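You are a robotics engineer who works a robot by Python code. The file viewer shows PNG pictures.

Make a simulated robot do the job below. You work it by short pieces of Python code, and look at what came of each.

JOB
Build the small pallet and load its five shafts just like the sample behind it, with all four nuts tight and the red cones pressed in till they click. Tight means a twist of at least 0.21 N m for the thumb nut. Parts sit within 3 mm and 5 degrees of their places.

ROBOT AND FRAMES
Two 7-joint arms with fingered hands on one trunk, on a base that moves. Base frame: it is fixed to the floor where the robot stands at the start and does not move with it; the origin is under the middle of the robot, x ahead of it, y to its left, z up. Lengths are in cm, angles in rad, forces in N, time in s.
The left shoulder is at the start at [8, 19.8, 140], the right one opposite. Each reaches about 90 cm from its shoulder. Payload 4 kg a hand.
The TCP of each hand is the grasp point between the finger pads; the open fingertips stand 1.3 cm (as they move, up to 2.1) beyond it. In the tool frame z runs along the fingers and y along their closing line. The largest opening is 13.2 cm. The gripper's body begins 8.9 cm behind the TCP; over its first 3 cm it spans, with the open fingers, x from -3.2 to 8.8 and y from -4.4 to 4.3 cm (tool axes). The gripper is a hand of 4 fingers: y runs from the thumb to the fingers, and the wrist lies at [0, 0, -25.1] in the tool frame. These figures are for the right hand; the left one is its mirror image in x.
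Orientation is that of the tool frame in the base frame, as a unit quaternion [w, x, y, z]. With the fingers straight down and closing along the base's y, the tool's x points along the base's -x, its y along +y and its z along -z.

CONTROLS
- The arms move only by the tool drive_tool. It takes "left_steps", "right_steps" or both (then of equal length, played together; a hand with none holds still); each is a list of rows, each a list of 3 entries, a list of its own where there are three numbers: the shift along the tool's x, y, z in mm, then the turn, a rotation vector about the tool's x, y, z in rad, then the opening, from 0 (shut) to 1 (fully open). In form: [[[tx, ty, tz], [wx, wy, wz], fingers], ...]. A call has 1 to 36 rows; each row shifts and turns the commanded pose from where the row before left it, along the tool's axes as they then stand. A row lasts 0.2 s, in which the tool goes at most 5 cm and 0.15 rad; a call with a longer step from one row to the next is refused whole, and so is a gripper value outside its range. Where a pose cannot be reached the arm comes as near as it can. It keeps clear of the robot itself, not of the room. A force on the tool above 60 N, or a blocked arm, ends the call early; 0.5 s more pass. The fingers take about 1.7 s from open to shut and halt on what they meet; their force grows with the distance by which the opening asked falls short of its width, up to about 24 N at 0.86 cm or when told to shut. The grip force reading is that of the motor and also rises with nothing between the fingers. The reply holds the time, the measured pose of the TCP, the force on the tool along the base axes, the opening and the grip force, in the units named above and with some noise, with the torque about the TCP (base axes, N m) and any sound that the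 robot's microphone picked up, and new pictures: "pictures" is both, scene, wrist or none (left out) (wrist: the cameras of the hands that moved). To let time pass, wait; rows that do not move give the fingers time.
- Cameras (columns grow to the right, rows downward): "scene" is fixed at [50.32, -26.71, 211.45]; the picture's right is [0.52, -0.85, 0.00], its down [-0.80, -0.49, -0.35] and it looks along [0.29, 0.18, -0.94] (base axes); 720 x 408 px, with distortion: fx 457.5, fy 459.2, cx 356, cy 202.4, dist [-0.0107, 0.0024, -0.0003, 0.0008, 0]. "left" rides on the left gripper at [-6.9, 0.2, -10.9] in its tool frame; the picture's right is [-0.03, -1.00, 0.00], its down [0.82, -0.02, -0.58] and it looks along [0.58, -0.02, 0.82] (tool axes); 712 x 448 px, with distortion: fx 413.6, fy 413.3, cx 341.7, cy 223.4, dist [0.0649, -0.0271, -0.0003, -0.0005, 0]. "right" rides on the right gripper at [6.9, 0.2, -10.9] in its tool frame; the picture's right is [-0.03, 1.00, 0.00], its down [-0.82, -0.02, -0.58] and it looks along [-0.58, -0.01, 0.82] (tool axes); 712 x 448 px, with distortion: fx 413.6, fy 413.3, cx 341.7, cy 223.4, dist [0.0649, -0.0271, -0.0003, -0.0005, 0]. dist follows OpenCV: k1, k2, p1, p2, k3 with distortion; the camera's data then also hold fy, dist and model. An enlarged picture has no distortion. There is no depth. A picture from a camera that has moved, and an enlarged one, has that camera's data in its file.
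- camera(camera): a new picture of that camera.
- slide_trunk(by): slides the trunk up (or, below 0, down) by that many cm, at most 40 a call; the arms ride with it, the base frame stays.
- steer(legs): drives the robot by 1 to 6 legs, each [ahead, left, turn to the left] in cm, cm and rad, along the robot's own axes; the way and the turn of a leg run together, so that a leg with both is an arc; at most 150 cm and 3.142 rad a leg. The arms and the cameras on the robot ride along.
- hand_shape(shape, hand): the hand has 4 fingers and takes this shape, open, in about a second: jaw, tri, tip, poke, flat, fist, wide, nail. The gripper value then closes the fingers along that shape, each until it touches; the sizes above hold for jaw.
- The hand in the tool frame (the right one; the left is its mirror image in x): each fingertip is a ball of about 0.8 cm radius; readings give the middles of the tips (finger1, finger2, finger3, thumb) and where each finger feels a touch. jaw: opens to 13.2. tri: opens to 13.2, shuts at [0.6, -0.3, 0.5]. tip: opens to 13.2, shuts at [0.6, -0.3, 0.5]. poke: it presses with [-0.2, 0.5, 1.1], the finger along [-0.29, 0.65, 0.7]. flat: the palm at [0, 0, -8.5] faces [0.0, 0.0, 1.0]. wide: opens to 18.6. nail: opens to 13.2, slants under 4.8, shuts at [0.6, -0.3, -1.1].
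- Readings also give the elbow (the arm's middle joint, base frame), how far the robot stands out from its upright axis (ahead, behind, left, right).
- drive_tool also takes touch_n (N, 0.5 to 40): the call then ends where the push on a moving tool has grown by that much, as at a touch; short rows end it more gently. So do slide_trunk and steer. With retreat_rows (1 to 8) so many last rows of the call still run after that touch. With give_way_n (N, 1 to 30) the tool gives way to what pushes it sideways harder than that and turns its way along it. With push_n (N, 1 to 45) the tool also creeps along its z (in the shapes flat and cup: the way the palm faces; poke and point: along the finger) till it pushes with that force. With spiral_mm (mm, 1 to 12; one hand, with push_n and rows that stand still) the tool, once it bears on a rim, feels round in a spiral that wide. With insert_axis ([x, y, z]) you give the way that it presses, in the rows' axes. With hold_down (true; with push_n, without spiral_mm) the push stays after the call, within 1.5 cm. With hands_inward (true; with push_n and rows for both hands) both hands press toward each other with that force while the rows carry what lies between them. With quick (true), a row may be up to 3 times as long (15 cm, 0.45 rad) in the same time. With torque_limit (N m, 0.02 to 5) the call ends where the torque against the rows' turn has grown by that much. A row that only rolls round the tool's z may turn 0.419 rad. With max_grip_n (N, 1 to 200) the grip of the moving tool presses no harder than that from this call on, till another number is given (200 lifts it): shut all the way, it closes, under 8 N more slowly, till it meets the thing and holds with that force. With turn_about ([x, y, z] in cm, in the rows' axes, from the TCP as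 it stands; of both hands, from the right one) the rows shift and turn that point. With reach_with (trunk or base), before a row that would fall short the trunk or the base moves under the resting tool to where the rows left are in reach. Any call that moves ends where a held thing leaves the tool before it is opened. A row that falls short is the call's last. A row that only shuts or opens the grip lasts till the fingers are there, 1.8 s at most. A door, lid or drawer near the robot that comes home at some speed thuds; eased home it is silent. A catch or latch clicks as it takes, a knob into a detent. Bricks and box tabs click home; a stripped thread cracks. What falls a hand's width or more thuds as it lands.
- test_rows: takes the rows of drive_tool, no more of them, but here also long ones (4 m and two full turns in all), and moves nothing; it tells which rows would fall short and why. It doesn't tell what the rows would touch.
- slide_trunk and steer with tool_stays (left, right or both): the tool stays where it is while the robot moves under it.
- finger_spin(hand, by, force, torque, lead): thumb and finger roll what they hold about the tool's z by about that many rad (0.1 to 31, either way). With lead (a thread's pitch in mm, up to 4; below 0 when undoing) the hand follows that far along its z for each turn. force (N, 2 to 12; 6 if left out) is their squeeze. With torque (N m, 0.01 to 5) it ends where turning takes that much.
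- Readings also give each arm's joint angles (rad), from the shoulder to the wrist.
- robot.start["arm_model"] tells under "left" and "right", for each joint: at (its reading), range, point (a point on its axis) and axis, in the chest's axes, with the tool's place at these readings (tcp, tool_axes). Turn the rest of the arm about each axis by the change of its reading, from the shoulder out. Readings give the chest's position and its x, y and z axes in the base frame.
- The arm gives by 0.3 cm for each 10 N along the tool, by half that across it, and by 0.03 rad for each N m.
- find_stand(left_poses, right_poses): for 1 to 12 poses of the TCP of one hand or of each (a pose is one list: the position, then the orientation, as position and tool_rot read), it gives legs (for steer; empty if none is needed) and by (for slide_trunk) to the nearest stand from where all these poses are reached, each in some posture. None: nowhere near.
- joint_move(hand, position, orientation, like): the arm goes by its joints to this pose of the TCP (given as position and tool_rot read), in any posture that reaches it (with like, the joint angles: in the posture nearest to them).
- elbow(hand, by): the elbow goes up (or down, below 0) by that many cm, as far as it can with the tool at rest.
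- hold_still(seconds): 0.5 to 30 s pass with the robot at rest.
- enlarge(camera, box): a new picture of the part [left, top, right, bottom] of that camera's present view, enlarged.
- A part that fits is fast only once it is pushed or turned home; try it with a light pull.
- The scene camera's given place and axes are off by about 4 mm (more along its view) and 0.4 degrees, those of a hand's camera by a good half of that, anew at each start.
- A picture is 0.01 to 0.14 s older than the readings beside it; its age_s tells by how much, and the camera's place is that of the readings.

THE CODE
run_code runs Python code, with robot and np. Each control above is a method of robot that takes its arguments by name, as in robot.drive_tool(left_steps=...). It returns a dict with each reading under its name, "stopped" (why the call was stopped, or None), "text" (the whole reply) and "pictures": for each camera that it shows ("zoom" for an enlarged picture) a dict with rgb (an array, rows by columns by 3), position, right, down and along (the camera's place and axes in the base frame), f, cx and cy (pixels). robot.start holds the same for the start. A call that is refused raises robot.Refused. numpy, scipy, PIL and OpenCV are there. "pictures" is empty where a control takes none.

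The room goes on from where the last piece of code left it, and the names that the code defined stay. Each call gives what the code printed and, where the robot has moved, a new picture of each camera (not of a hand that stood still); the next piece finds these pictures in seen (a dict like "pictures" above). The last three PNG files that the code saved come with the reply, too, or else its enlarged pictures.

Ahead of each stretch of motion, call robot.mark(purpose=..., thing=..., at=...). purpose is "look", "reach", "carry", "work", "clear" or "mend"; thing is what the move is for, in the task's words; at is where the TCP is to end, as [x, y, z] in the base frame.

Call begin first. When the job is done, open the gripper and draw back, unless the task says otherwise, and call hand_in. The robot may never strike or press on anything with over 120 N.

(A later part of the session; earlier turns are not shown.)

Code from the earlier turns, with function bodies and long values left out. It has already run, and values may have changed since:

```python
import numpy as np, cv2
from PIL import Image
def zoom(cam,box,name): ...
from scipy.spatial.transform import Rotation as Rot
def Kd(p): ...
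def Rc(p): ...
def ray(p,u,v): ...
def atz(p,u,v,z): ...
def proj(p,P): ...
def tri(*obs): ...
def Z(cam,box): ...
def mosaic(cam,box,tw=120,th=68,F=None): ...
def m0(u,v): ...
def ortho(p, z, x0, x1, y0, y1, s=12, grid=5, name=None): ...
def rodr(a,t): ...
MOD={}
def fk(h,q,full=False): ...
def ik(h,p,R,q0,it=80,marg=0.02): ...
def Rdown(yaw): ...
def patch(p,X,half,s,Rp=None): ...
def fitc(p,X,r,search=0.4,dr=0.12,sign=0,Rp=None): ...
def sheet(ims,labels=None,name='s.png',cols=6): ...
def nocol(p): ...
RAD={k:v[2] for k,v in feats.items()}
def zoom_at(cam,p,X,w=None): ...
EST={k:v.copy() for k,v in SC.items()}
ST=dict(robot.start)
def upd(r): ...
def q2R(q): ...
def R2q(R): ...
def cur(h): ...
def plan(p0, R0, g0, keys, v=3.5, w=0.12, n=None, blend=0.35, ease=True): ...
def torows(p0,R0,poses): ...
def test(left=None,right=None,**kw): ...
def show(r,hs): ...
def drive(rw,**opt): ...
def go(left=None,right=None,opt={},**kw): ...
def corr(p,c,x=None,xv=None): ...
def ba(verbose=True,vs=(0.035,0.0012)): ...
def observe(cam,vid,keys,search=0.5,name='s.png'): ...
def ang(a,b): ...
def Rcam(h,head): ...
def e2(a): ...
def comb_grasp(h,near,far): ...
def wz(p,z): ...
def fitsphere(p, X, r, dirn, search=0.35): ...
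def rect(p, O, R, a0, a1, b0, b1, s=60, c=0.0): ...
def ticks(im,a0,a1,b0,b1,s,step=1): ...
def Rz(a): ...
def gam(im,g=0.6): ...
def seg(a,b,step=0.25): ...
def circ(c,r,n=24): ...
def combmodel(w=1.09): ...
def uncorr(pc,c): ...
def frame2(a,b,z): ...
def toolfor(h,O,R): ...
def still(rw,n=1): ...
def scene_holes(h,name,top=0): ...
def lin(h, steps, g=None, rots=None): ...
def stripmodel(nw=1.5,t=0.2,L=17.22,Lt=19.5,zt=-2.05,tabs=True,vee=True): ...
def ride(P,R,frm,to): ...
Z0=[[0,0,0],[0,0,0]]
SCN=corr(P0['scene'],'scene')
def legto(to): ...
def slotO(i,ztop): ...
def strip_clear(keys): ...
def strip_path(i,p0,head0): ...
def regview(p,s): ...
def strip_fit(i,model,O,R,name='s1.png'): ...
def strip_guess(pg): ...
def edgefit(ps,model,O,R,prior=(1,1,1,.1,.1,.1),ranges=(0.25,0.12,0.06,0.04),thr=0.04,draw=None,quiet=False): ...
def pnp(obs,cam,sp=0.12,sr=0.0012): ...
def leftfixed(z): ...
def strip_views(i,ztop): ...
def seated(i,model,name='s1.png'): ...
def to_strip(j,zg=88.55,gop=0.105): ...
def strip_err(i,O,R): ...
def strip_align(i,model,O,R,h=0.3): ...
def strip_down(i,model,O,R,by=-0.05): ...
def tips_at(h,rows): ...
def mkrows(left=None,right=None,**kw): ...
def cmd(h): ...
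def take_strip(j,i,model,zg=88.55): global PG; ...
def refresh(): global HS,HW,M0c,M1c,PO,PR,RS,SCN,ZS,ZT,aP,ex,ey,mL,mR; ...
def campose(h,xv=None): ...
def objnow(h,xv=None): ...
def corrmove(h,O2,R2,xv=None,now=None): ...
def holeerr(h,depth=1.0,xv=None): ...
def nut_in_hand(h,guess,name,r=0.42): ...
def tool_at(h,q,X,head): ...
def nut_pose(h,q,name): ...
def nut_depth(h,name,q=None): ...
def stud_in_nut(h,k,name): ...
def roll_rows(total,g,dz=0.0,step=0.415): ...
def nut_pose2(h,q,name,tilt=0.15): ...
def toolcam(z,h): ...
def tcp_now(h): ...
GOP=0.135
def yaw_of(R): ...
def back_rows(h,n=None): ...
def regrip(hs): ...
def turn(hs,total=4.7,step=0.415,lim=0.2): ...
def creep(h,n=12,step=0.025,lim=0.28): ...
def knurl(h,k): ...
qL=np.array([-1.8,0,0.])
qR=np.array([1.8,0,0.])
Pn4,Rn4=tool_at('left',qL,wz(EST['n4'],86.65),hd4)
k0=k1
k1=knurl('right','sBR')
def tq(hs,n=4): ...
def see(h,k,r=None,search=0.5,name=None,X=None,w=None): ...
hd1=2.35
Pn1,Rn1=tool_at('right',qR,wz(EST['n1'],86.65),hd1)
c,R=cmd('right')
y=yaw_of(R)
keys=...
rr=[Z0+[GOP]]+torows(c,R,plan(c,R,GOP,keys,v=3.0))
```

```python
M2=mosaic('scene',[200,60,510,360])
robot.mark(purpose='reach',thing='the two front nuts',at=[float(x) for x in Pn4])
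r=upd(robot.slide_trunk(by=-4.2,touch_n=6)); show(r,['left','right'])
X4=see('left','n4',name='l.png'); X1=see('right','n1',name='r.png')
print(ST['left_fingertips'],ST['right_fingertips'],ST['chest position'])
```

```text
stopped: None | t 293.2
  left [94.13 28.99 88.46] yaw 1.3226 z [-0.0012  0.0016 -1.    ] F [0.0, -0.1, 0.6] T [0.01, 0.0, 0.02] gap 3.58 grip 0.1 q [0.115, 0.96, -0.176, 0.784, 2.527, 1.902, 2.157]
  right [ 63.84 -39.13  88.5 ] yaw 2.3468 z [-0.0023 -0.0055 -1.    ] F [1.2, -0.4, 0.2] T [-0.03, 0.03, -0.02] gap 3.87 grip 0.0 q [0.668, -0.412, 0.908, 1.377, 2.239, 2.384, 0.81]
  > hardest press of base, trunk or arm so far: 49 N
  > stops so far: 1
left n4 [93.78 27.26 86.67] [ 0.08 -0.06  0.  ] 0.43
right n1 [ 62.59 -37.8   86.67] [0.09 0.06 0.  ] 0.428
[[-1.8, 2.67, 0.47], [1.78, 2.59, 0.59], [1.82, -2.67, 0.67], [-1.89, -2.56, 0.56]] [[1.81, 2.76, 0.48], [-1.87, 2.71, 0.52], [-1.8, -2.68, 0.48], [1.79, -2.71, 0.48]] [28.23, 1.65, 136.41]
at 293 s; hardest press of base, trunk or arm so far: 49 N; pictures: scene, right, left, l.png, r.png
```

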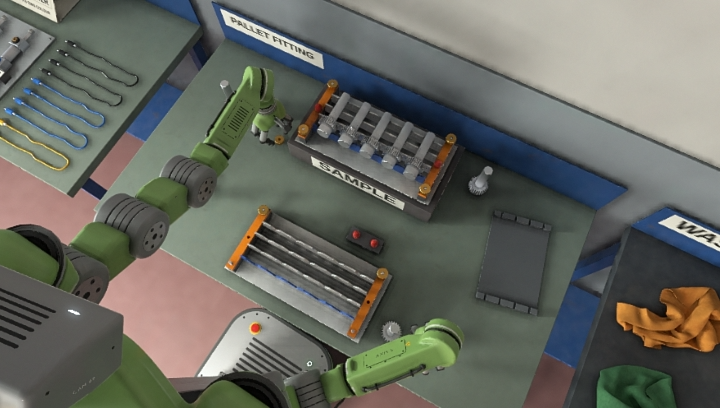

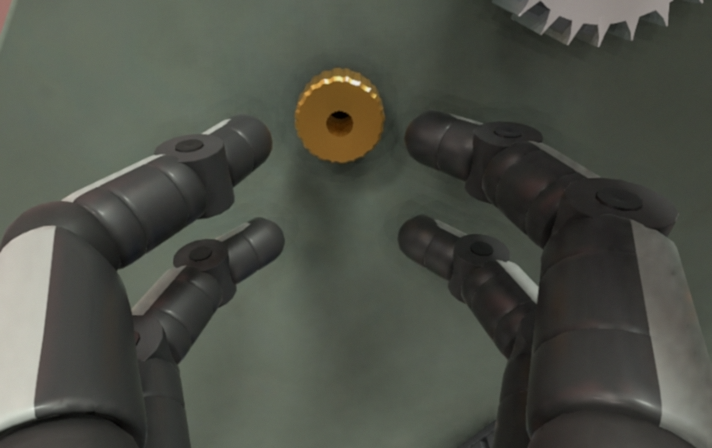

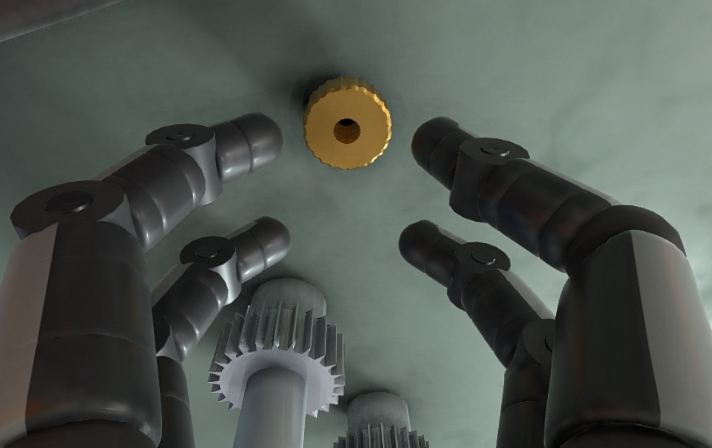

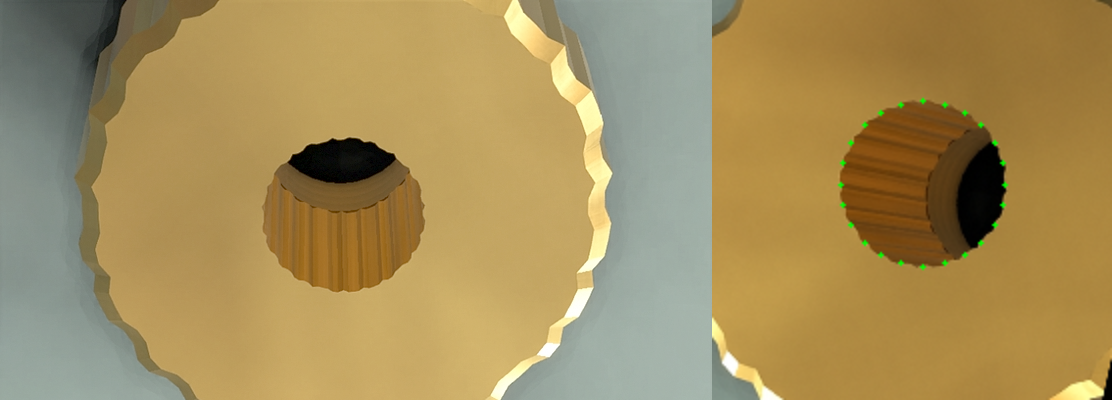

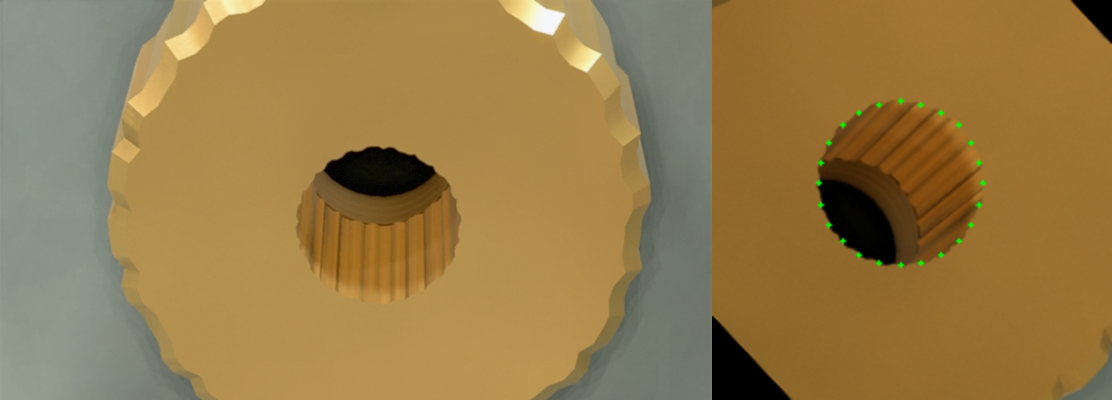

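```python
tg={}
for h,X,q in(('left',X4,qL),('right',X1,qR)):
    P,R=cur(h); c,Rc_=cmd(h); want=wz(X,86.67)-R@q; d=want-P; d[2]=86.67-(P[2]+c[2])/2
    tg[h]=[(c+d*[1,1,0.35],None,None),(c+d,None,None)]; print(h,d.round(2))
rw=mkrows(tg['left'],tg['right'],v=0.8)
print(robot.test_rows(**rw)['text'])
r=drive(rw,touch_n=5)
if not r['stopped']:
    r=drive({h+'_steps':[Z0+[0.0]]*4 for h in('left','right')})
    On=[nut_pose(h,q,h[0]+'.png') for h,q in(('left',qL),('right',qR))]
```

```text
left [ 0.09  0.01 -1.76]
right [ 0.01  0.04 -1.72]
every row is in reach
left fingertips at the last pose, as now bent (base frame): [[96.4, 26.6, 86.2], [97.2, 30.1, 86.1], [92.1, 31.4, 86.1], [91.3, 27.9, 86.1]]
right fingertips at the last pose, as now bent (base frame): [[64.4, -36.0, 86.1], [67.0, -38.5, 86.1], [63.1, -42.3, 86.1], [60.6, -39.8, 86.1]]
stopped: None | t 294.6
  left [94.25 28.96 86.77] yaw 1.3226 z [-0.0012  0.0016 -1.    ] F [-0.4, 0.8, 0.0] T [0.01, -0.02, 0.02] gap 3.58 grip 0.0 q [0.113, 1.004, -0.206, 0.686, 2.581, 1.785, 2.213]
  right [ 63.79 -39.12  86.64] yaw 2.3468 z [-0.0023 -0.0055 -1.    ] F [-0.1, -0.2, -1.2] T [0.02, 0.02, 0.01] gap 3.87 grip 0.1 q [0.665, -0.391, 0.843, 1.381, 2.286, 2.314, 0.862]
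  > left joints allow a turn about the tool's z of: [5.236, -0.698]
  > right joints allow a turn about the tool's z of: [2.269, -4.014]
  > hardest press of base, trunk or arm so far: 49 N
  > stops so far: 1
stopped: None | t 296.3
  left [94.24 28.96 86.74] yaw 1.3226 z [-0.0012  0.0016 -1.    ] F [-0.2, 0.5, -0.1] T [0.0, 0.02, 0.01] gap 1.63 grip 23.8 q [0.113, 1.002, -0.206, 0.686, 2.581, 1.785, 2.213]
  right [ 63.8  -39.11  86.65] yaw 2.3468 z [-0.0023 -0.0055 -1.    ] F [-1.1, 0.1, 0.6] T [-0.01, 0.0, 0.02] gap 1.44 grip 16.5 q [0.665, -0.391, 0.843, 1.381, 2.286, 2.314, 0.862]
  > left_mean force: [-0.11, 0.01, 0.32]
  > left_touch: [[-1.89, 1.62, 0.4], -, -, [-1.76, -1.22, 0.38]]
  > right_mean force: [-0.05, -0.01, 0.37]
  > right_touch: [[1.7, 1.56, 0.57], -, -, [1.91, -1.32, 0.61]]
  > left joints allow a turn about the tool's z of: [5.236, -0.698]
  > right joints allow a turn about the tool's z of: [2.269, -4.014]
  > hardest press of base, trunk or arm so far: 49 N
  > stops so far: 1
left in tool [-1.754  0.158 -0.002] axis [-0.036 -0.005  0.999] world [93.963 27.221 86.74 ] scene [93.898 27.27  86.74 ] 0.414
right in tool [ 1.737e+00  1.160e-01 -1.000e-03] axis [-0.014 -0.003  1.   ] world [ 62.666 -37.79   86.646] scene [ 62.379 -37.983  86.646] 0.43
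at 296 s; hardest press of base, trunk or arm so far: 49 N; pictures: scene, right, left, l.png, r.png
```

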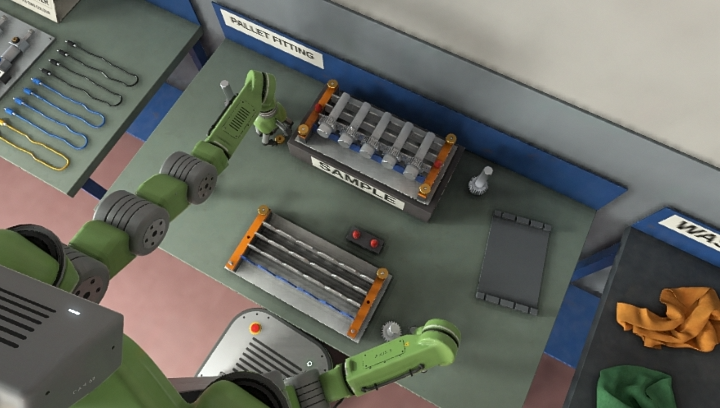

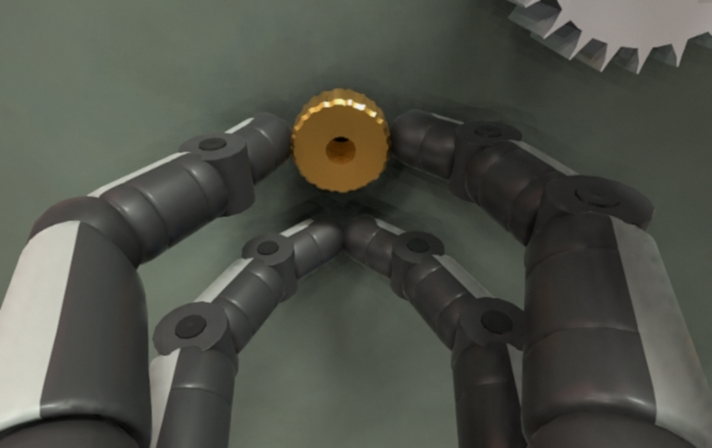

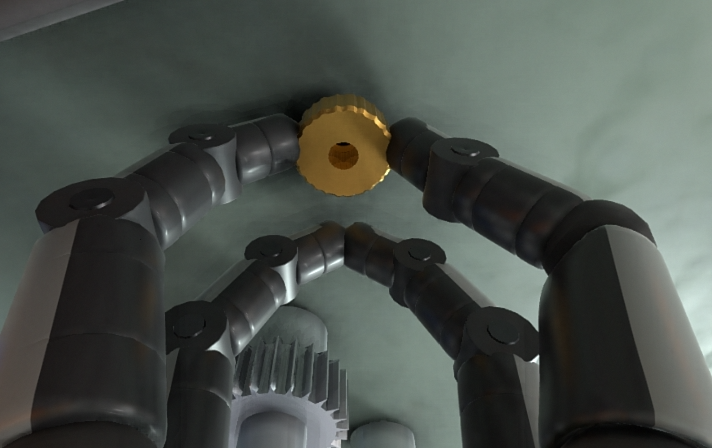

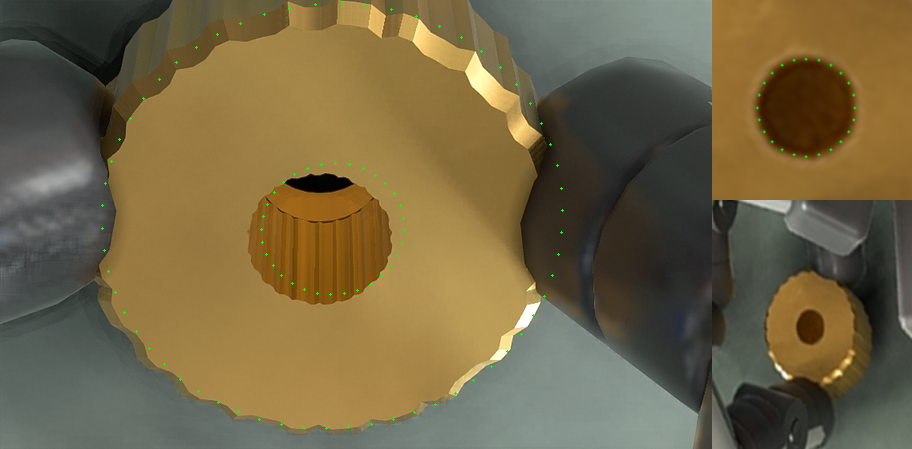

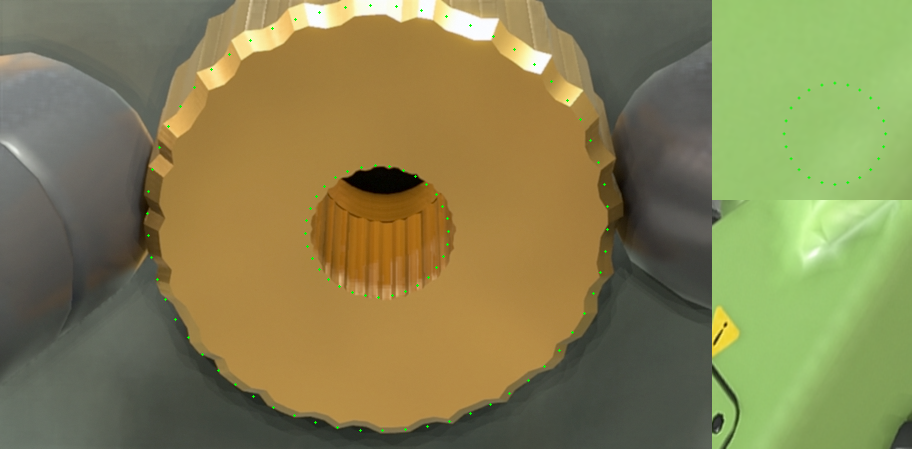

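```python
print(MOD['left']['rng'].round(2).tolist(),MOD['right']['rng'].round(2).tolist())
B0=np.array(ST['robot x, y, heading']); B1=np.array([19.5,-2.5,B0[2]]); sh=wz(B0-B1,0); print(B0,sh)
def trystroke(h,k,y0,tot,ynow):
    c,R=cmd(h); X=wz(EST[k],91.9)+sh; y=yaw_of(R); dy=y0-ynow
    poses=[(wz(c,101),R,0)]+[(wz(c+(X-c)*a,101),Rdown(y+dy*a),0) for a in(0.25,.5,.75,1)]+[(X,Rdown(y+dy),0)]
    rows=torows(c,R,poses)+[[[0,0,0],[0,0,tot/12],0]]*12
    print(h,y0,tot,robot.test_rows(**{h+'_steps':rows})['text'].split('\n')[0])
for y0,tot in((1.19,4.7),(2.5,4.2),(2.76,4.7),(1.3,4.7)): trystroke('left','sFL',y0,tot,1.3226)
for y0,tot in((6.78,4.7),(6.53,4.2),(5.21,4.7),(5.4,4.7)): trystroke('right','sFR',y0,tot,2.3468)
```

```text
[[-1.87, 1.87], [-1.15, 2.16], [-0.45, 1.66], [0.03, 2.57], [-2.86, 2.86], [-2.86, 2.86], [-3.0, 3.0]] [[-1.87, 1.87], [-1.15, 2.16], [-0.45, 1.66], [0.03, 2.57], [-2.86, 2.86], [-2.86, 2.86], [-3.0, 3.0]]
[2.808e+01 1.810e+00 1.300e-02] [8.58 4.31 0.  ]
left 1.19 4.7 every row is in reach
left 2.5 4.2 every row is in reach
left 2.76 4.7 left hand would fall short: row 5, 6 (row 5: joint 6, 7 at its end (1 is at the shoulder); short by 1.6 cm and 0.07 rad; another posture of the arm reaches the last pose; with reach_with the robot looks for a place from which the rows are in reach)
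left 1.3 4.7 every row is in reach
right 6.78 4.7 right hand would fall short: row 2, 3, 4, 5, 6, 7, 8, 9, 10, 11, 12, 13, 14, 15 (row 2: the arm would meet the robot's body; short by 1.0 cm and 0.209 rad; another posture of the arm reaches the last pose; with reach_with the robot looks for a place from which the rows are in reach)
right 6.53 4.2 right hand would fall short: row 3, 4, 5, 6, 7, 8, 9, 10, 11, 12, 13 (row 3: the arm would meet the robot's body; short by 5.6 cm and 1.082 rad; another posture of the arm reaches the last pose; with reach_with the robot looks for a place from which the rows are in reach)
right 5.21 4.7 right hand would fall short: row 3, 4, 5, 6, 7, 8, 9, 10 (row 3: the arm would meet the robot's body; short by 5.8 cm and 0.75 rad; another posture of the arm reaches the last pose; with reach_with the robot looks for a place from which the rows are in reach)
right 5.4 4.7 right hand would fall short: row 2, 3, 4, 5, 6 (row 2: the arm would meet the robot's body; short by 0.9 cm and 0.122 rad; another posture of the arm reaches the last pose; with reach_with the robot looks for a place from which the rows are in reach)
at 296 s; hardest press of base, trunk or arm so far: 49 N; pictures: scene
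```

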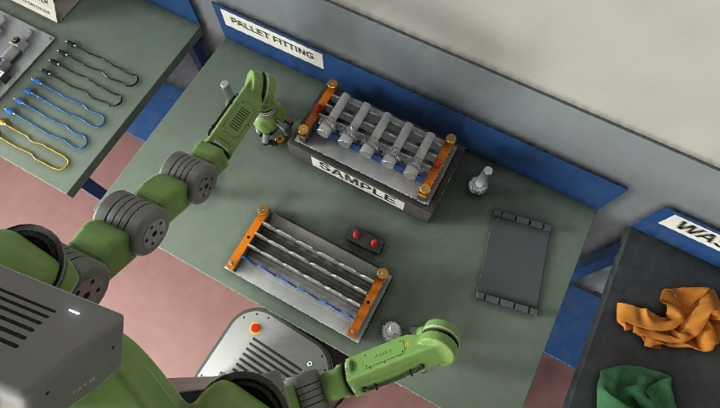

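```python
robot.mark(purpose='carry',thing='the two front nuts',at=[float(x) for x in wz(EST['sFL'],92.2)])
r=upd(robot.slide_trunk(by=5.5)); show(r,['left','right']); print(ST['chest position'])
B1=np.array([18.5,-2.5,B0[2]]); sh=wz(B0-B1,0)
def carry_keys(h,y0):
    c,R=cmd(h); y=yaw_of(R); dy=y0-y
    if h=='left':
        X=tool_at(h,qL,wz(EST['sFL'],96)+sh,y0+np.pi)[0]
        return [(c+[-3,0,3.0],None,None),([80,26,96.5],Rdown(y+dy*0.3),None),(X,Rdown(y0),None)]
    X=tool_at(h,qR,wz(EST['sFR'],96)+sh,y0)[0]
    return [(c+[2,-1,2.8],Rdown(y+dy*0.1),None),([71.5,-38,96],Rdown(y+dy*0.35),None),([73,-29,96],Rdown(y+dy*0.6),None),([71,-22,96],Rdown(y+dy*0.82),None),(X,Rdown(y0),None)]
def trystroke(h,k,y0,tot):
    c,R=cmd(h); X=wz(EST[k],91.9)+sh
    poses=plan(c,R,0,carry_keys(h,y0),n=20)+[(X,Rdown(y0),0)]
    rows=torows(c,R,poses)+[[[0,0,0],[0,0,tot/12],0]]*12+[[[0,0,0],[0,0,-tot/3],0]]*(3 if h=='left' else 0)
    print(h,y0,tot,robot.test_rows(**{h+'_steps':rows})['text'].split('\n')[0])
for y0,tot in((1.19,4.7),(2.5,4.2)): trystroke('left','sFL',y0,tot)
for y0,tot in((6.78,4.7),(6.53,4.2),(5.21,4.7),(5.4,4.7)): trystroke('right','sFR',y0,tot)
```

```text
stopped: None | t 297.6
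  left [94.33 28.93 92.09] yaw 1.3226 z [-0.0012  0.0016 -1.    ] F [1.1, 0.2, -1.0] T [-0.01, -0.03, 0.02] gap 1.62 grip 24.0 q [0.113, 0.988, -0.195, 0.719, 2.566, 1.82, 2.197]
  right [ 63.77 -39.15  92.06] yaw 2.3468 z [-0.0034 -0.0029 -1.    ] F [0.2, 0.3, -0.6] T [-0.02, 0.02, 0.0] gap 1.48 grip 23.7 q [0.667, -0.394, 0.855, 1.384, 2.274, 2.332, 0.848]
  > left_touch: [[-1.88, 1.6, 0.41], -, -, [-1.79, -1.19, 0.34]]
  > right_touch: [[1.79, 1.47, 0.37], -, -, [1.87, -1.31, 0.42]]
  > hardest press of base, trunk or arm so far: 49 N
  > stops so far: 1
[28.24, 1.81, 141.48]
left 1.19 4.7 every row is in reach
left 2.5 4.2 every row is in reach
right 6.78 4.7 every row is in reach
right 6.53 4.2 every row is in reach
right 5.21 4.7 right hand would fall short: row 33 (row 33: joint 7 at its end (1 is at the shoulder); short by 0.0 cm and 0.105 rad; another posture of the arm reaches the last pose; with reach_with the robot looks for a place from which the rows are in reach)
right 5.4 4.7 every row is in reach
at 298 s; hardest press of base, trunk or arm so far: 49 N; pictures: scene, right, left
```

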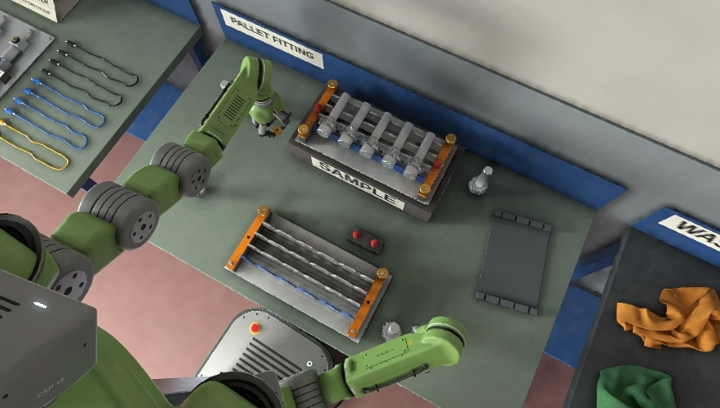

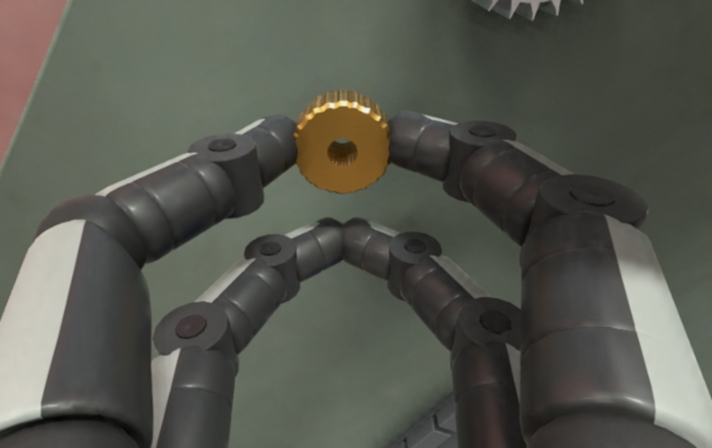

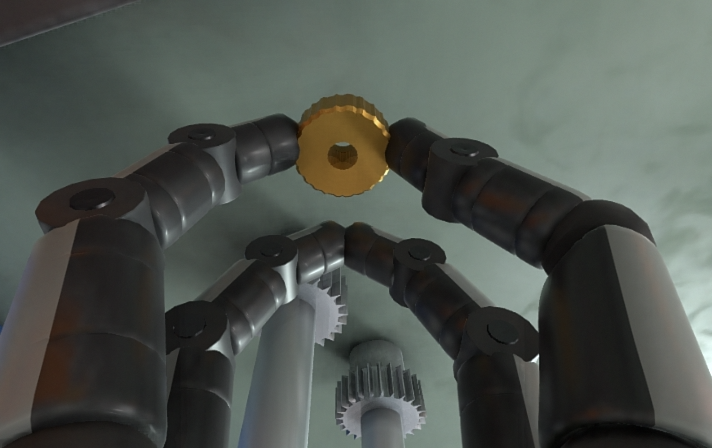

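```python
trystroke('left','sFL',2.5,5.8); trystroke('right','sFR',6.5,5.8)
rw=mkrows(carry_keys('left',2.5),carry_keys('right',6.5),w=0.14)
print(len(rw['left_steps']),max(np.linalg.norm(r[1]) for r in rw['right_steps']))
t=robot.test_rows(**rw)['text']; print(t)
if t.startswith('every'):
    r=drive(rw)
    if not r['stopped']:
        B0=np.array(ST['robot x, y, heading'])
        r=upd(robot.steer(legs=[legto([B1[0],B1[1],B0[2]])])); show(r,['left','right']); print(ST['robot x, y, heading'])
```

```text
left 2.5 5.8 every row is in reach
right 6.5 5.8 every row is in reach
32 0.1383468245553328
every row is in reach
left fingertips at the last pose, as now bent (base frame): [[66.1, 21.2, 95.6], [62.3, 22.1, 95.6], [61.7, 21.3, 95.7], [63.9, 18.2, 95.6]]
right fingertips at the last pose, as now bent (base frame): [[67.5, -19.2, 95.6], [63.7, -18.5, 95.6], [63.5, -17.6, 95.6], [66.7, -15.5, 95.5]]
stopped: stopped in row 15 (right hand): the held thing left the tool; the commanded pose is now the measured one | t 301.0
  left [81.29 26.08 96.39] yaw 1.6373 z [ 0.0041  0.0044 -1.    ] F [0.2, -0.8, -1.3] T [0.02, 0.02, -0.03] gap 1.62 grip 23.7 q [0.087, 0.337, 0.12, 1.548, 2.023, 2.662, 1.995]
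  right [ 72.02 -36.11  96.06] yaw -2.2706 z [-1.8e-03 -8.0e-04 -1.0e+00] F [0.4, 0.2, -0.6] T [0.0, 0.01, 0.02] gap 0.29 grip 0.1 q [0.482, -0.309, 1.126, 1.028, 2.278, 2.334, -0.635]
  > left_touch: [[-1.91, 1.54, 0.45], -, -, [-1.84, -1.2, 0.37]]
  > left joints allow a turn about the tool's z of: [5.236, -1.047]
  > right joints allow a turn about the tool's z of: [4.014, -2.443]
  > heard: thud
  > hardest press of base, trunk or arm so far: 49 N
  > stops so far: 1
  > stopped in row 15 (right hand): the held thing left the tool; the commanded pose is now the measured one
at 301 s; hardest press of base, trunk or arm so far: 49 N; pictures: scene, right, left
```

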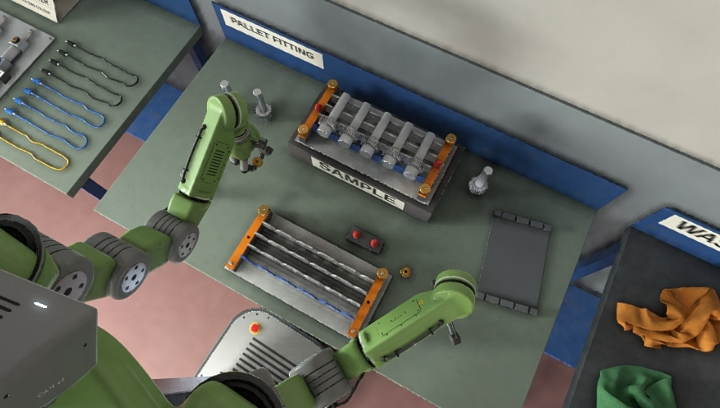

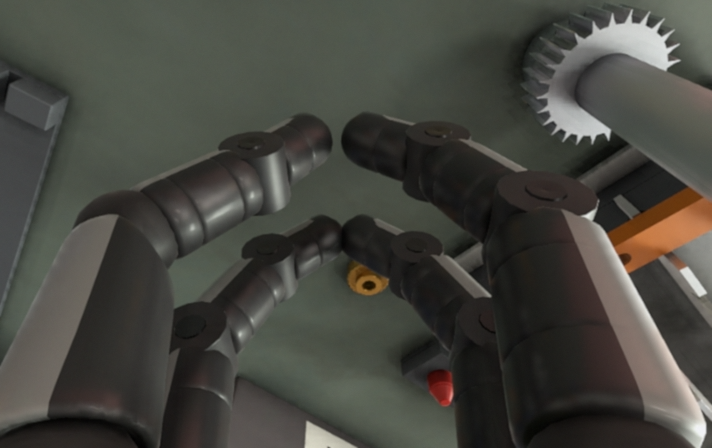

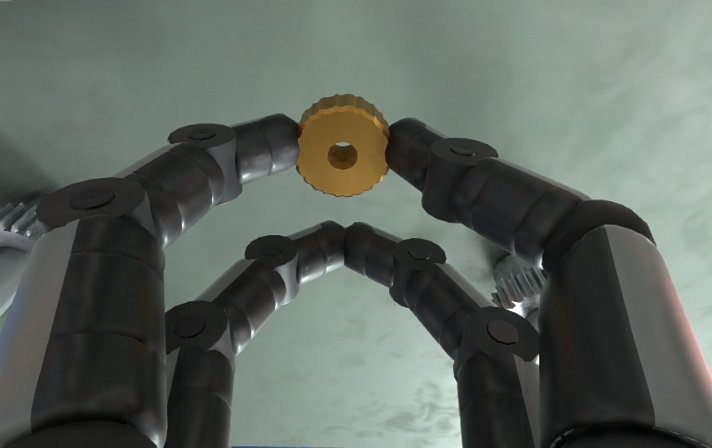

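```python
zs=corr(Z('scene',[345,238,465,306]),'scene')
zr=corr(Z('right',[310,240,428,315]),'right')
Image.fromarray(np.vstack([gam(zs['rgb'],0.7)[:,:712],gam(zr['rgb'],0.6)])).save('a.png')
nut_pose('left',np.array([-1.75,0.24,0]),'l.png'); print(ST['left_fingertips'])
```

```text
left in tool [-1.59   0.205  0.013] axis [0.006 0.007 1.   ] world [81.6   24.507 96.371] scene [81.501 24.399 96.371] 0.417
[[-1.79, 1.98, 0.36], [1.74, 0.47, 0.4], [1.82, -0.5, 0.3], [-1.86, -1.71, 0.47]]
at 301 s; hardest press of base, trunk or arm so far: 49 N; pictures: a.png, l.png
```

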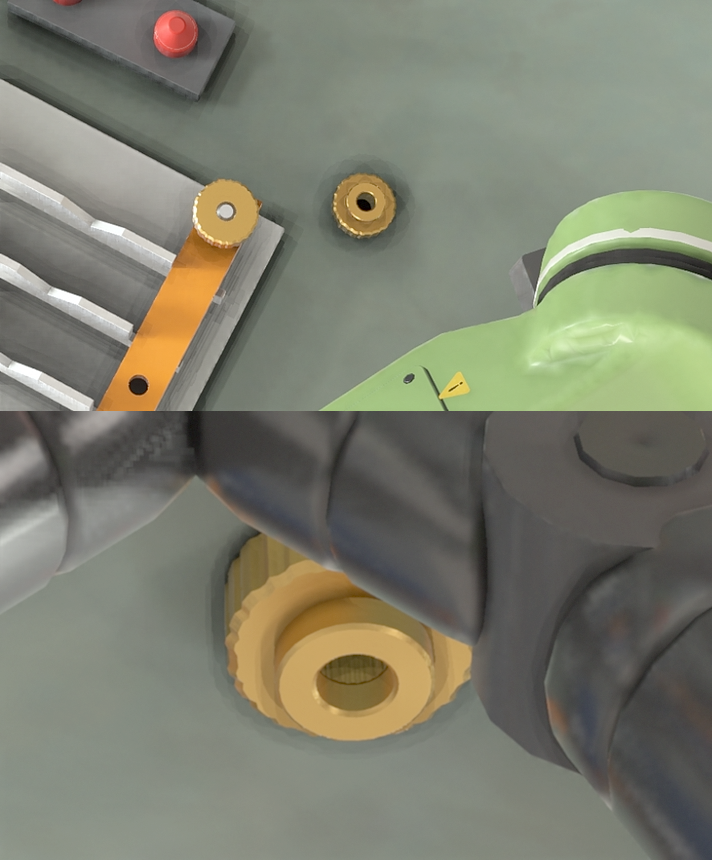

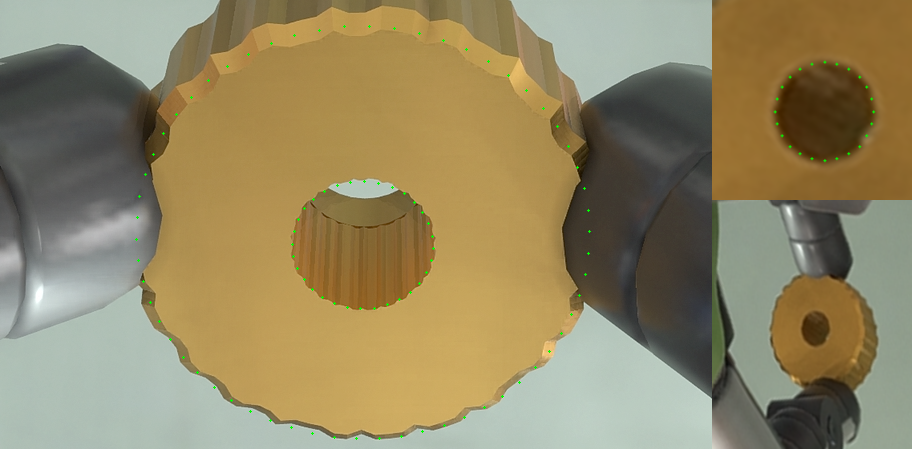

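```python
Xg=atz(zs,365,202,86.67); Xs_,rs_,o1=fitc(zs,Xg,0.8,search=0.3,dr=0.12); Xr_,rr_,o2=fitc(zr,Xs_,0.8,search=0.4,dr=0.12)
print(Xs_,rs_,Xr_,rr_, tri((zs,*proj(zs,Xs_)[0]),(zr,*proj(zr,Xr_)[0])))
EST['n5']=Xs_; RAD['n5']=rs_
def Rlean(h,head,lean):
    # fingers down with the camera toward 'head', then pitched so that the fingers point toward 'head' (camera up) by 'lean'
    ax=np.array([np.sin(head),-np.cos(head),0]); return Rot.from_rotvec(ax*lean).as_matrix()@Rcam(h,head)
print(Rlean('right',0,np.pi/2).round(2),Rlean('left',0,np.pi/2).round(2))
def qpath(h,poses,B,zc,q0=None):
    q=np.array(ST[h+'_joint angles']) if q0 is None else q0; D=Rz(B[2]); out=[]
    for p,R,*_ in poses:
        q,e=ik(h,D.T@(np.array(p)-np.array([B[0]+0.18,B[1],zc])),D.T@R,q); out.append((q,e))
    return out
Bn=np.array(ST['robot x, y, heading'])
c,R=cmd('right'); print(qpath('right',[(c,R)],Bn,ST['chest position'][2]),ST['right_joint angles'])
for head in(0.0,0.5,1.0,1.57,2.0):
  for X in([80,-30,88],[78,-42,88],[60,-21,93]):
    y=yaw_of(R)%(2*np.pi)
    for tag,hh in(('a',head),('b',head+2*np.pi)):
        ps=[(c+(np.array(X)+sh-c)*a,Rdown(y+(hh-y)*a)) for a in np.linspace(0,1,15)]+[(np.array(X)+sh,Rlean('right',head,l)) for l in np.linspace(0,1.45,12)]
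        o=qpath('right',ps,Bn,141.4); print(head,X,tag,'err %.3f'%max(e for q,e in o),o[14][0].round(2),o[-1][0].round(2))
Image.fromarray(np.hstack([o1,o2])).save('a.png')
```

```text
[ 78.81550453 -25.45864222  86.67      ] 0.8741184957068494 [ 78.76885095 -25.61415656  86.67      ] 0.8836982946631182 (array([ 78.8693565 , -25.45988691,  86.47374427]), [0.009, 0.009])
[[ 0.  0.  1.]
 [ 0. -1.  0.]
 [ 1.  0. -0.]] [[-0.  0.  1.]
 [ 0.  1.  0.]
 [-1.  0. -0.]]
[(array([ 0.48572829, -0.31391971,  1.1178758 ,  1.0341119 ,  2.28257314,
        2.3230137 , -0.62817007]), np.float64(0.00017050801619575233))] [0.482, -0.309, 1.126, 1.028, 2.278, 2.334, -0.635]
0.0 [80, -30, 88] a err 1.292 [ 0.21  0.6  -0.1   1.41  1.88  2.84  2.98] [ 0.46  0.26 -0.1   1.94  2.84  2.13  2.98]
0.0 [80, -30, 88] b err 0.161 [ 0.16  0.48  0.58  0.35  2.63  1.69 -2.23] [ 0.28  0.16 -0.32  1.27  2.56 -0.49 -0.82]
0.0 [78, -42, 88] a err 1.207 [ 0.41  0.63 -0.11  1.37  1.98  2.73  2.98] [ 0.65  0.32 -0.11  1.86  2.84  2.13  2.98]
0.0 [78, -42, 88] b err 0.317 [ 0.38  0.58  0.5   0.28  2.65  1.64 -2.43] [ 0.66 -0.06  0.56  0.45  2.35 -0.9  -0.55]
0.0 [60, -21, 93] a err 1.124 [ 0.17  0.13 -0.21  2.12  1.96  2.84  2.98] [ 0.63 -0.12 -0.29  2.55  2.84  2.36  2.98]
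0.0 [60, -21, 93] b err 0.057 [-0.02 -0.7   1.38  1.02  2.42  2.1  -2.25] [ 0.09 -0.55 -0.21  1.9   2.84 -0.38 -1.11]
0.5 [80, -30, 88] a err 1.117 [ 0.21  0.63 -0.13  1.27  2.32  2.34  2.98] [ 0.4   0.34 -0.13  1.82  2.84  2.16  2.98]
0.5 [80, -30, 88] b err 0.570 [ 0.16  0.48  0.61  0.29  2.64  1.67 -2.72] [ 0.58  0.51 -0.42  0.93  2.1  -1.27 -0.22]
0.5 [78, -42, 88] a err 1.100 [ 0.42  0.85 -0.42  1.23  2.49  2.07  2.98] [ 0.6   0.54 -0.42  1.88  2.84  2.16  2.98]
0.5 [78, -42, 88] b err 0.954 [ 0.38  0.58  0.53  0.24  2.66  1.61 -2.92] [ 0.84  0.55 -0.12  0.53  2.05 -1.51 -0.17]
0.5 [60, -21, 93] a err 0.977 [-0.02  0.14 -0.21  2.11  1.88  2.82  2.98] [ 0.49 -0.02 -0.29  2.53  2.84  2.43  2.98]
0.5 [60, -21, 93] b err 0.384 [-0.02 -0.73  1.45  0.96  2.45  2.06 -2.73] [ 0.78 -0.25 -0.43  1.9   1.98 -1.47  0.1 ]
1.0 [80, -30, 88] a err 0.959 [0.16 0.6  0.14 0.81 2.54 1.87 2.97] [ 0.65  0.63 -0.07  0.93  2.84  2.84  1.64]
1.0 [80, -30, 88] b err 1.145 [ 0.11  0.49  0.74  0.05  2.63  1.49 -2.98] [ 0.25  0.25 -0.03  1.76  2.84  1.92 -2.98]
1.0 [78, -42, 88] a err 0.899 [0.38 0.67 0.11 0.72 2.57 1.82 2.77] [ 0.84  0.85 -0.36  0.91  2.84  2.84  1.5 ]
1.0 [78, -42, 88] b err 1.451 [ 0.31  1.38 -0.43  0.05  2.66  1.19 -2.98] [ 0.36  1.42 -0.43  0.05  2.84  1.18 -2.98]
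1.0 [60, -21, 93] a err 0.622 [-0.02 -0.25  0.51  1.7   2.1   2.57  2.71] [ 0.75  0.23 -0.42  1.83  2.84  2.84  1.76]
1.0 [60, -21, 93] b err 1.002 [-0.09 -0.87  1.64  0.8   2.5   1.85 -2.98] [ 0.17 -0.01 -0.43  2.55  2.84  2.09 -2.98]
1.57 [80, -30, 88] a err 0.782 [0.16 0.58 0.19 0.77 2.55 1.86 2.4 ] [ 0.59  0.9  -0.4   0.79  2.84  2.84  1.32]
1.57 [80, -30, 88] b err 1.403 [-0.03  0.24  0.95  0.05  2.44  1.26 -2.98] [ 0.19  0.44 -0.25  1.69  2.84  1.92 -2.98]
1.57 [78, -42, 88] a err 0.820 [0.38 0.65 0.16 0.69 2.58 1.8  2.21] [ 0.76  0.97 -0.39  0.68  2.84  2.78  1.3 ]
1.57 [78, -42, 88] b err 1.547 [ 0.16  0.24  0.9   0.05  2.35  1.13 -2.98] [ 0.4   0.56 -0.38  1.7   2.84  1.97 -2.98]
1.57 [60, -21, 93] a err 0.146 [-0.02 -0.31  0.61  1.63  2.14  2.52  2.17] [0.63 0.32 0.52 0.13 2.84 2.84 1.07]
1.57 [60, -21, 93] b err 1.253 [-0.31 -1.1   1.64  0.93  2.43  1.53 -2.98] [ 0.03 -0.2  -0.01  2.31  2.84  2.11 -2.98]
2.0 [80, -30, 88] a err 1.010 [0.16 0.56 0.22 0.74 2.55 1.85 1.98] [ 0.52  0.97 -0.19  0.37  2.72  2.38  1.46]
2.0 [80, -30, 88] b err 1.701 [-0.1  -0.07  1.18  0.05  2.26  0.96 -2.98] [ 0.08  0.28  1.    0.05  2.84  1.46 -2.98]
2.0 [78, -42, 88] a err 0.992 [0.38 0.64 0.19 0.66 2.58 1.8  1.78] [ 0.68  1.01 -0.2   0.37  2.7   2.41  1.4 ]
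2.0 [78, -42, 88] b err 1.832 [ 0.13 -0.12  1.16  0.05  2.13  0.77 -2.98] [ 0.29  0.57  0.64  0.05  2.84  1.46 -2.98]
2.0 [60, -21, 93] a err 0.073 [-0.02 -0.35  0.69  1.58  2.17  2.48  1.77] [ 0.48  1.   -0.41  0.27  2.67  2.84  0.87]
2.0 [60, -21, 93] b err 1.508 [-0.47 -1.13  1.64  0.84  2.29  1.34 -2.98] [-0.06 -0.15 -0.08  2.3   2.84  2.12 -2.98]
at 301 s; hardest press of base, trunk or arm so far: 49 N; pictures: scene, a.png
```

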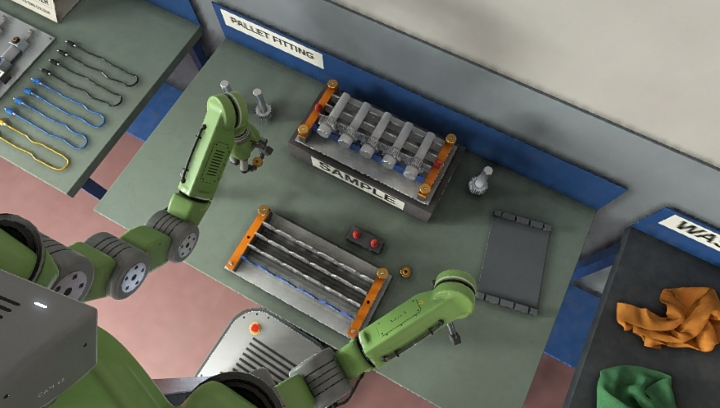

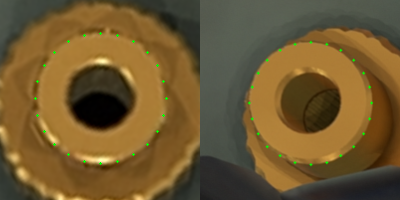

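```python
m=MOD['right']
for q in([0,0,0,0,0,0,0],[0,0,0,1.2,0,0,0],[0,0,0,1.2,2.2,2.4,0],[0,0,0,1.2,0,1.5,0]):
    p,R,pts,axs=fk('right',np.array(q,float),True); print(q,'tcp',p.round(1),'z',R[:,2].round(2),'x',R[:,0].round(2))
    for i in range(7): print('   ',i+1,pts[i].round(1),axs[i].round(3))
```

```text
[0, 0, 0, 0, 0, 0, 0] tcp [  8.  -19.7 -89.2] z [ 0. -0. -1.] x [-0.  1. -0.]
    1 [  7.8 -19.7  10. ] [ 0.001 -0.    -1.   ]
    2 [  7.8 -19.7   0. ] [ 0. -1.  0.]
    3 [  7.9 -19.7 -16.8] [ 0. -1.  0.]
    4 [ 11.5 -19.7 -33.6] [ 0. -1.  0.]
    5 [  7.9 -19.7 -43.3] [ 0.001 -0.    -1.   ]
    6 [  7.9 -19.7 -64.1] [ 0.001 -0.866 -0.5  ]
    7 [  8.  -19.7 -71.1] [ 0.001 -0.    -1.   ]
[0, 0, 0, 1.2, 0, 0, 0] tcp [ 62.1 -19.7 -57. ] z [ 0.93 -0.   -0.36] x [-0.  1. -0.]
    1 [  7.8 -19.7  10. ] [ 0.001 -0.    -1.   ]
    2 [  7.8 -19.7   0. ] [ 0. -1.  0.]
    3 [  7.9 -19.7 -16.8] [ 0. -1.  0.]
    4 [ 11.5 -19.7 -33.6] [ 0. -1.  0.]
    5 [ 19.3 -19.7 -40.4] [ 0.933 -0.    -0.361]
    6 [ 38.6 -19.7 -47.9] [ 0.466 -0.866 -0.181]
    7 [ 45.2 -19.7 -50.5] [ 0.932 -0.    -0.361]
[0, 0, 0, 1.2, 2.2, 2.4, 0] tcp [ 22.9 -20.5 -67.5] z [-0.63 -0.03 -0.78] x [-0.61 -0.61  0.51]
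    1 [  7.8 -19.7  10. ] [ 0.001 -0.    -1.   ]
    2 [  7.8 -19.7   0. ] [ 0. -1.  0.]
    3 [  7.9 -19.7 -16.8] [ 0. -1.  0.]
    4 [ 11.5 -19.7 -33.6] [ 0. -1.  0.]
    5 [ 19.3 -19.7 -40.4] [ 0.933 -0.    -0.361]
    6 [ 38.6 -19.7 -47.9] [ 0.214  0.51  -0.834]
    7 [ 34.3 -20.  -53.4] [-0.626 -0.03  -0.779]
[0, 0, 0, 1.2, 0, 1.5, 0] tcp [ 53.6 -29.9 -30.4] z [ 0.59 -0.4   0.7 ] x [-0.2   0.77  0.61]
    1 [  7.8 -19.7  10. ] [ 0.001 -0.    -1.   ]
    2 [  7.8 -19.7   0. ] [ 0. -1.  0.]
    3 [  7.9 -19.7 -16.8] [ 0. -1.  0.]
    4 [ 11.5 -19.7 -33.6] [ 0. -1.  0.]
    5 [ 19.3 -19.7 -40.4] [ 0.933 -0.    -0.361]
    6 [ 38.6 -19.7 -47.9] [ 0.466 -0.866 -0.181]
    7 [ 42.8 -22.6 -43.1] [ 0.595 -0.402  0.696]
at 301 s; hardest press of base, trunk or arm so far: 49 N; pictures: none, as the robot has not moved
```

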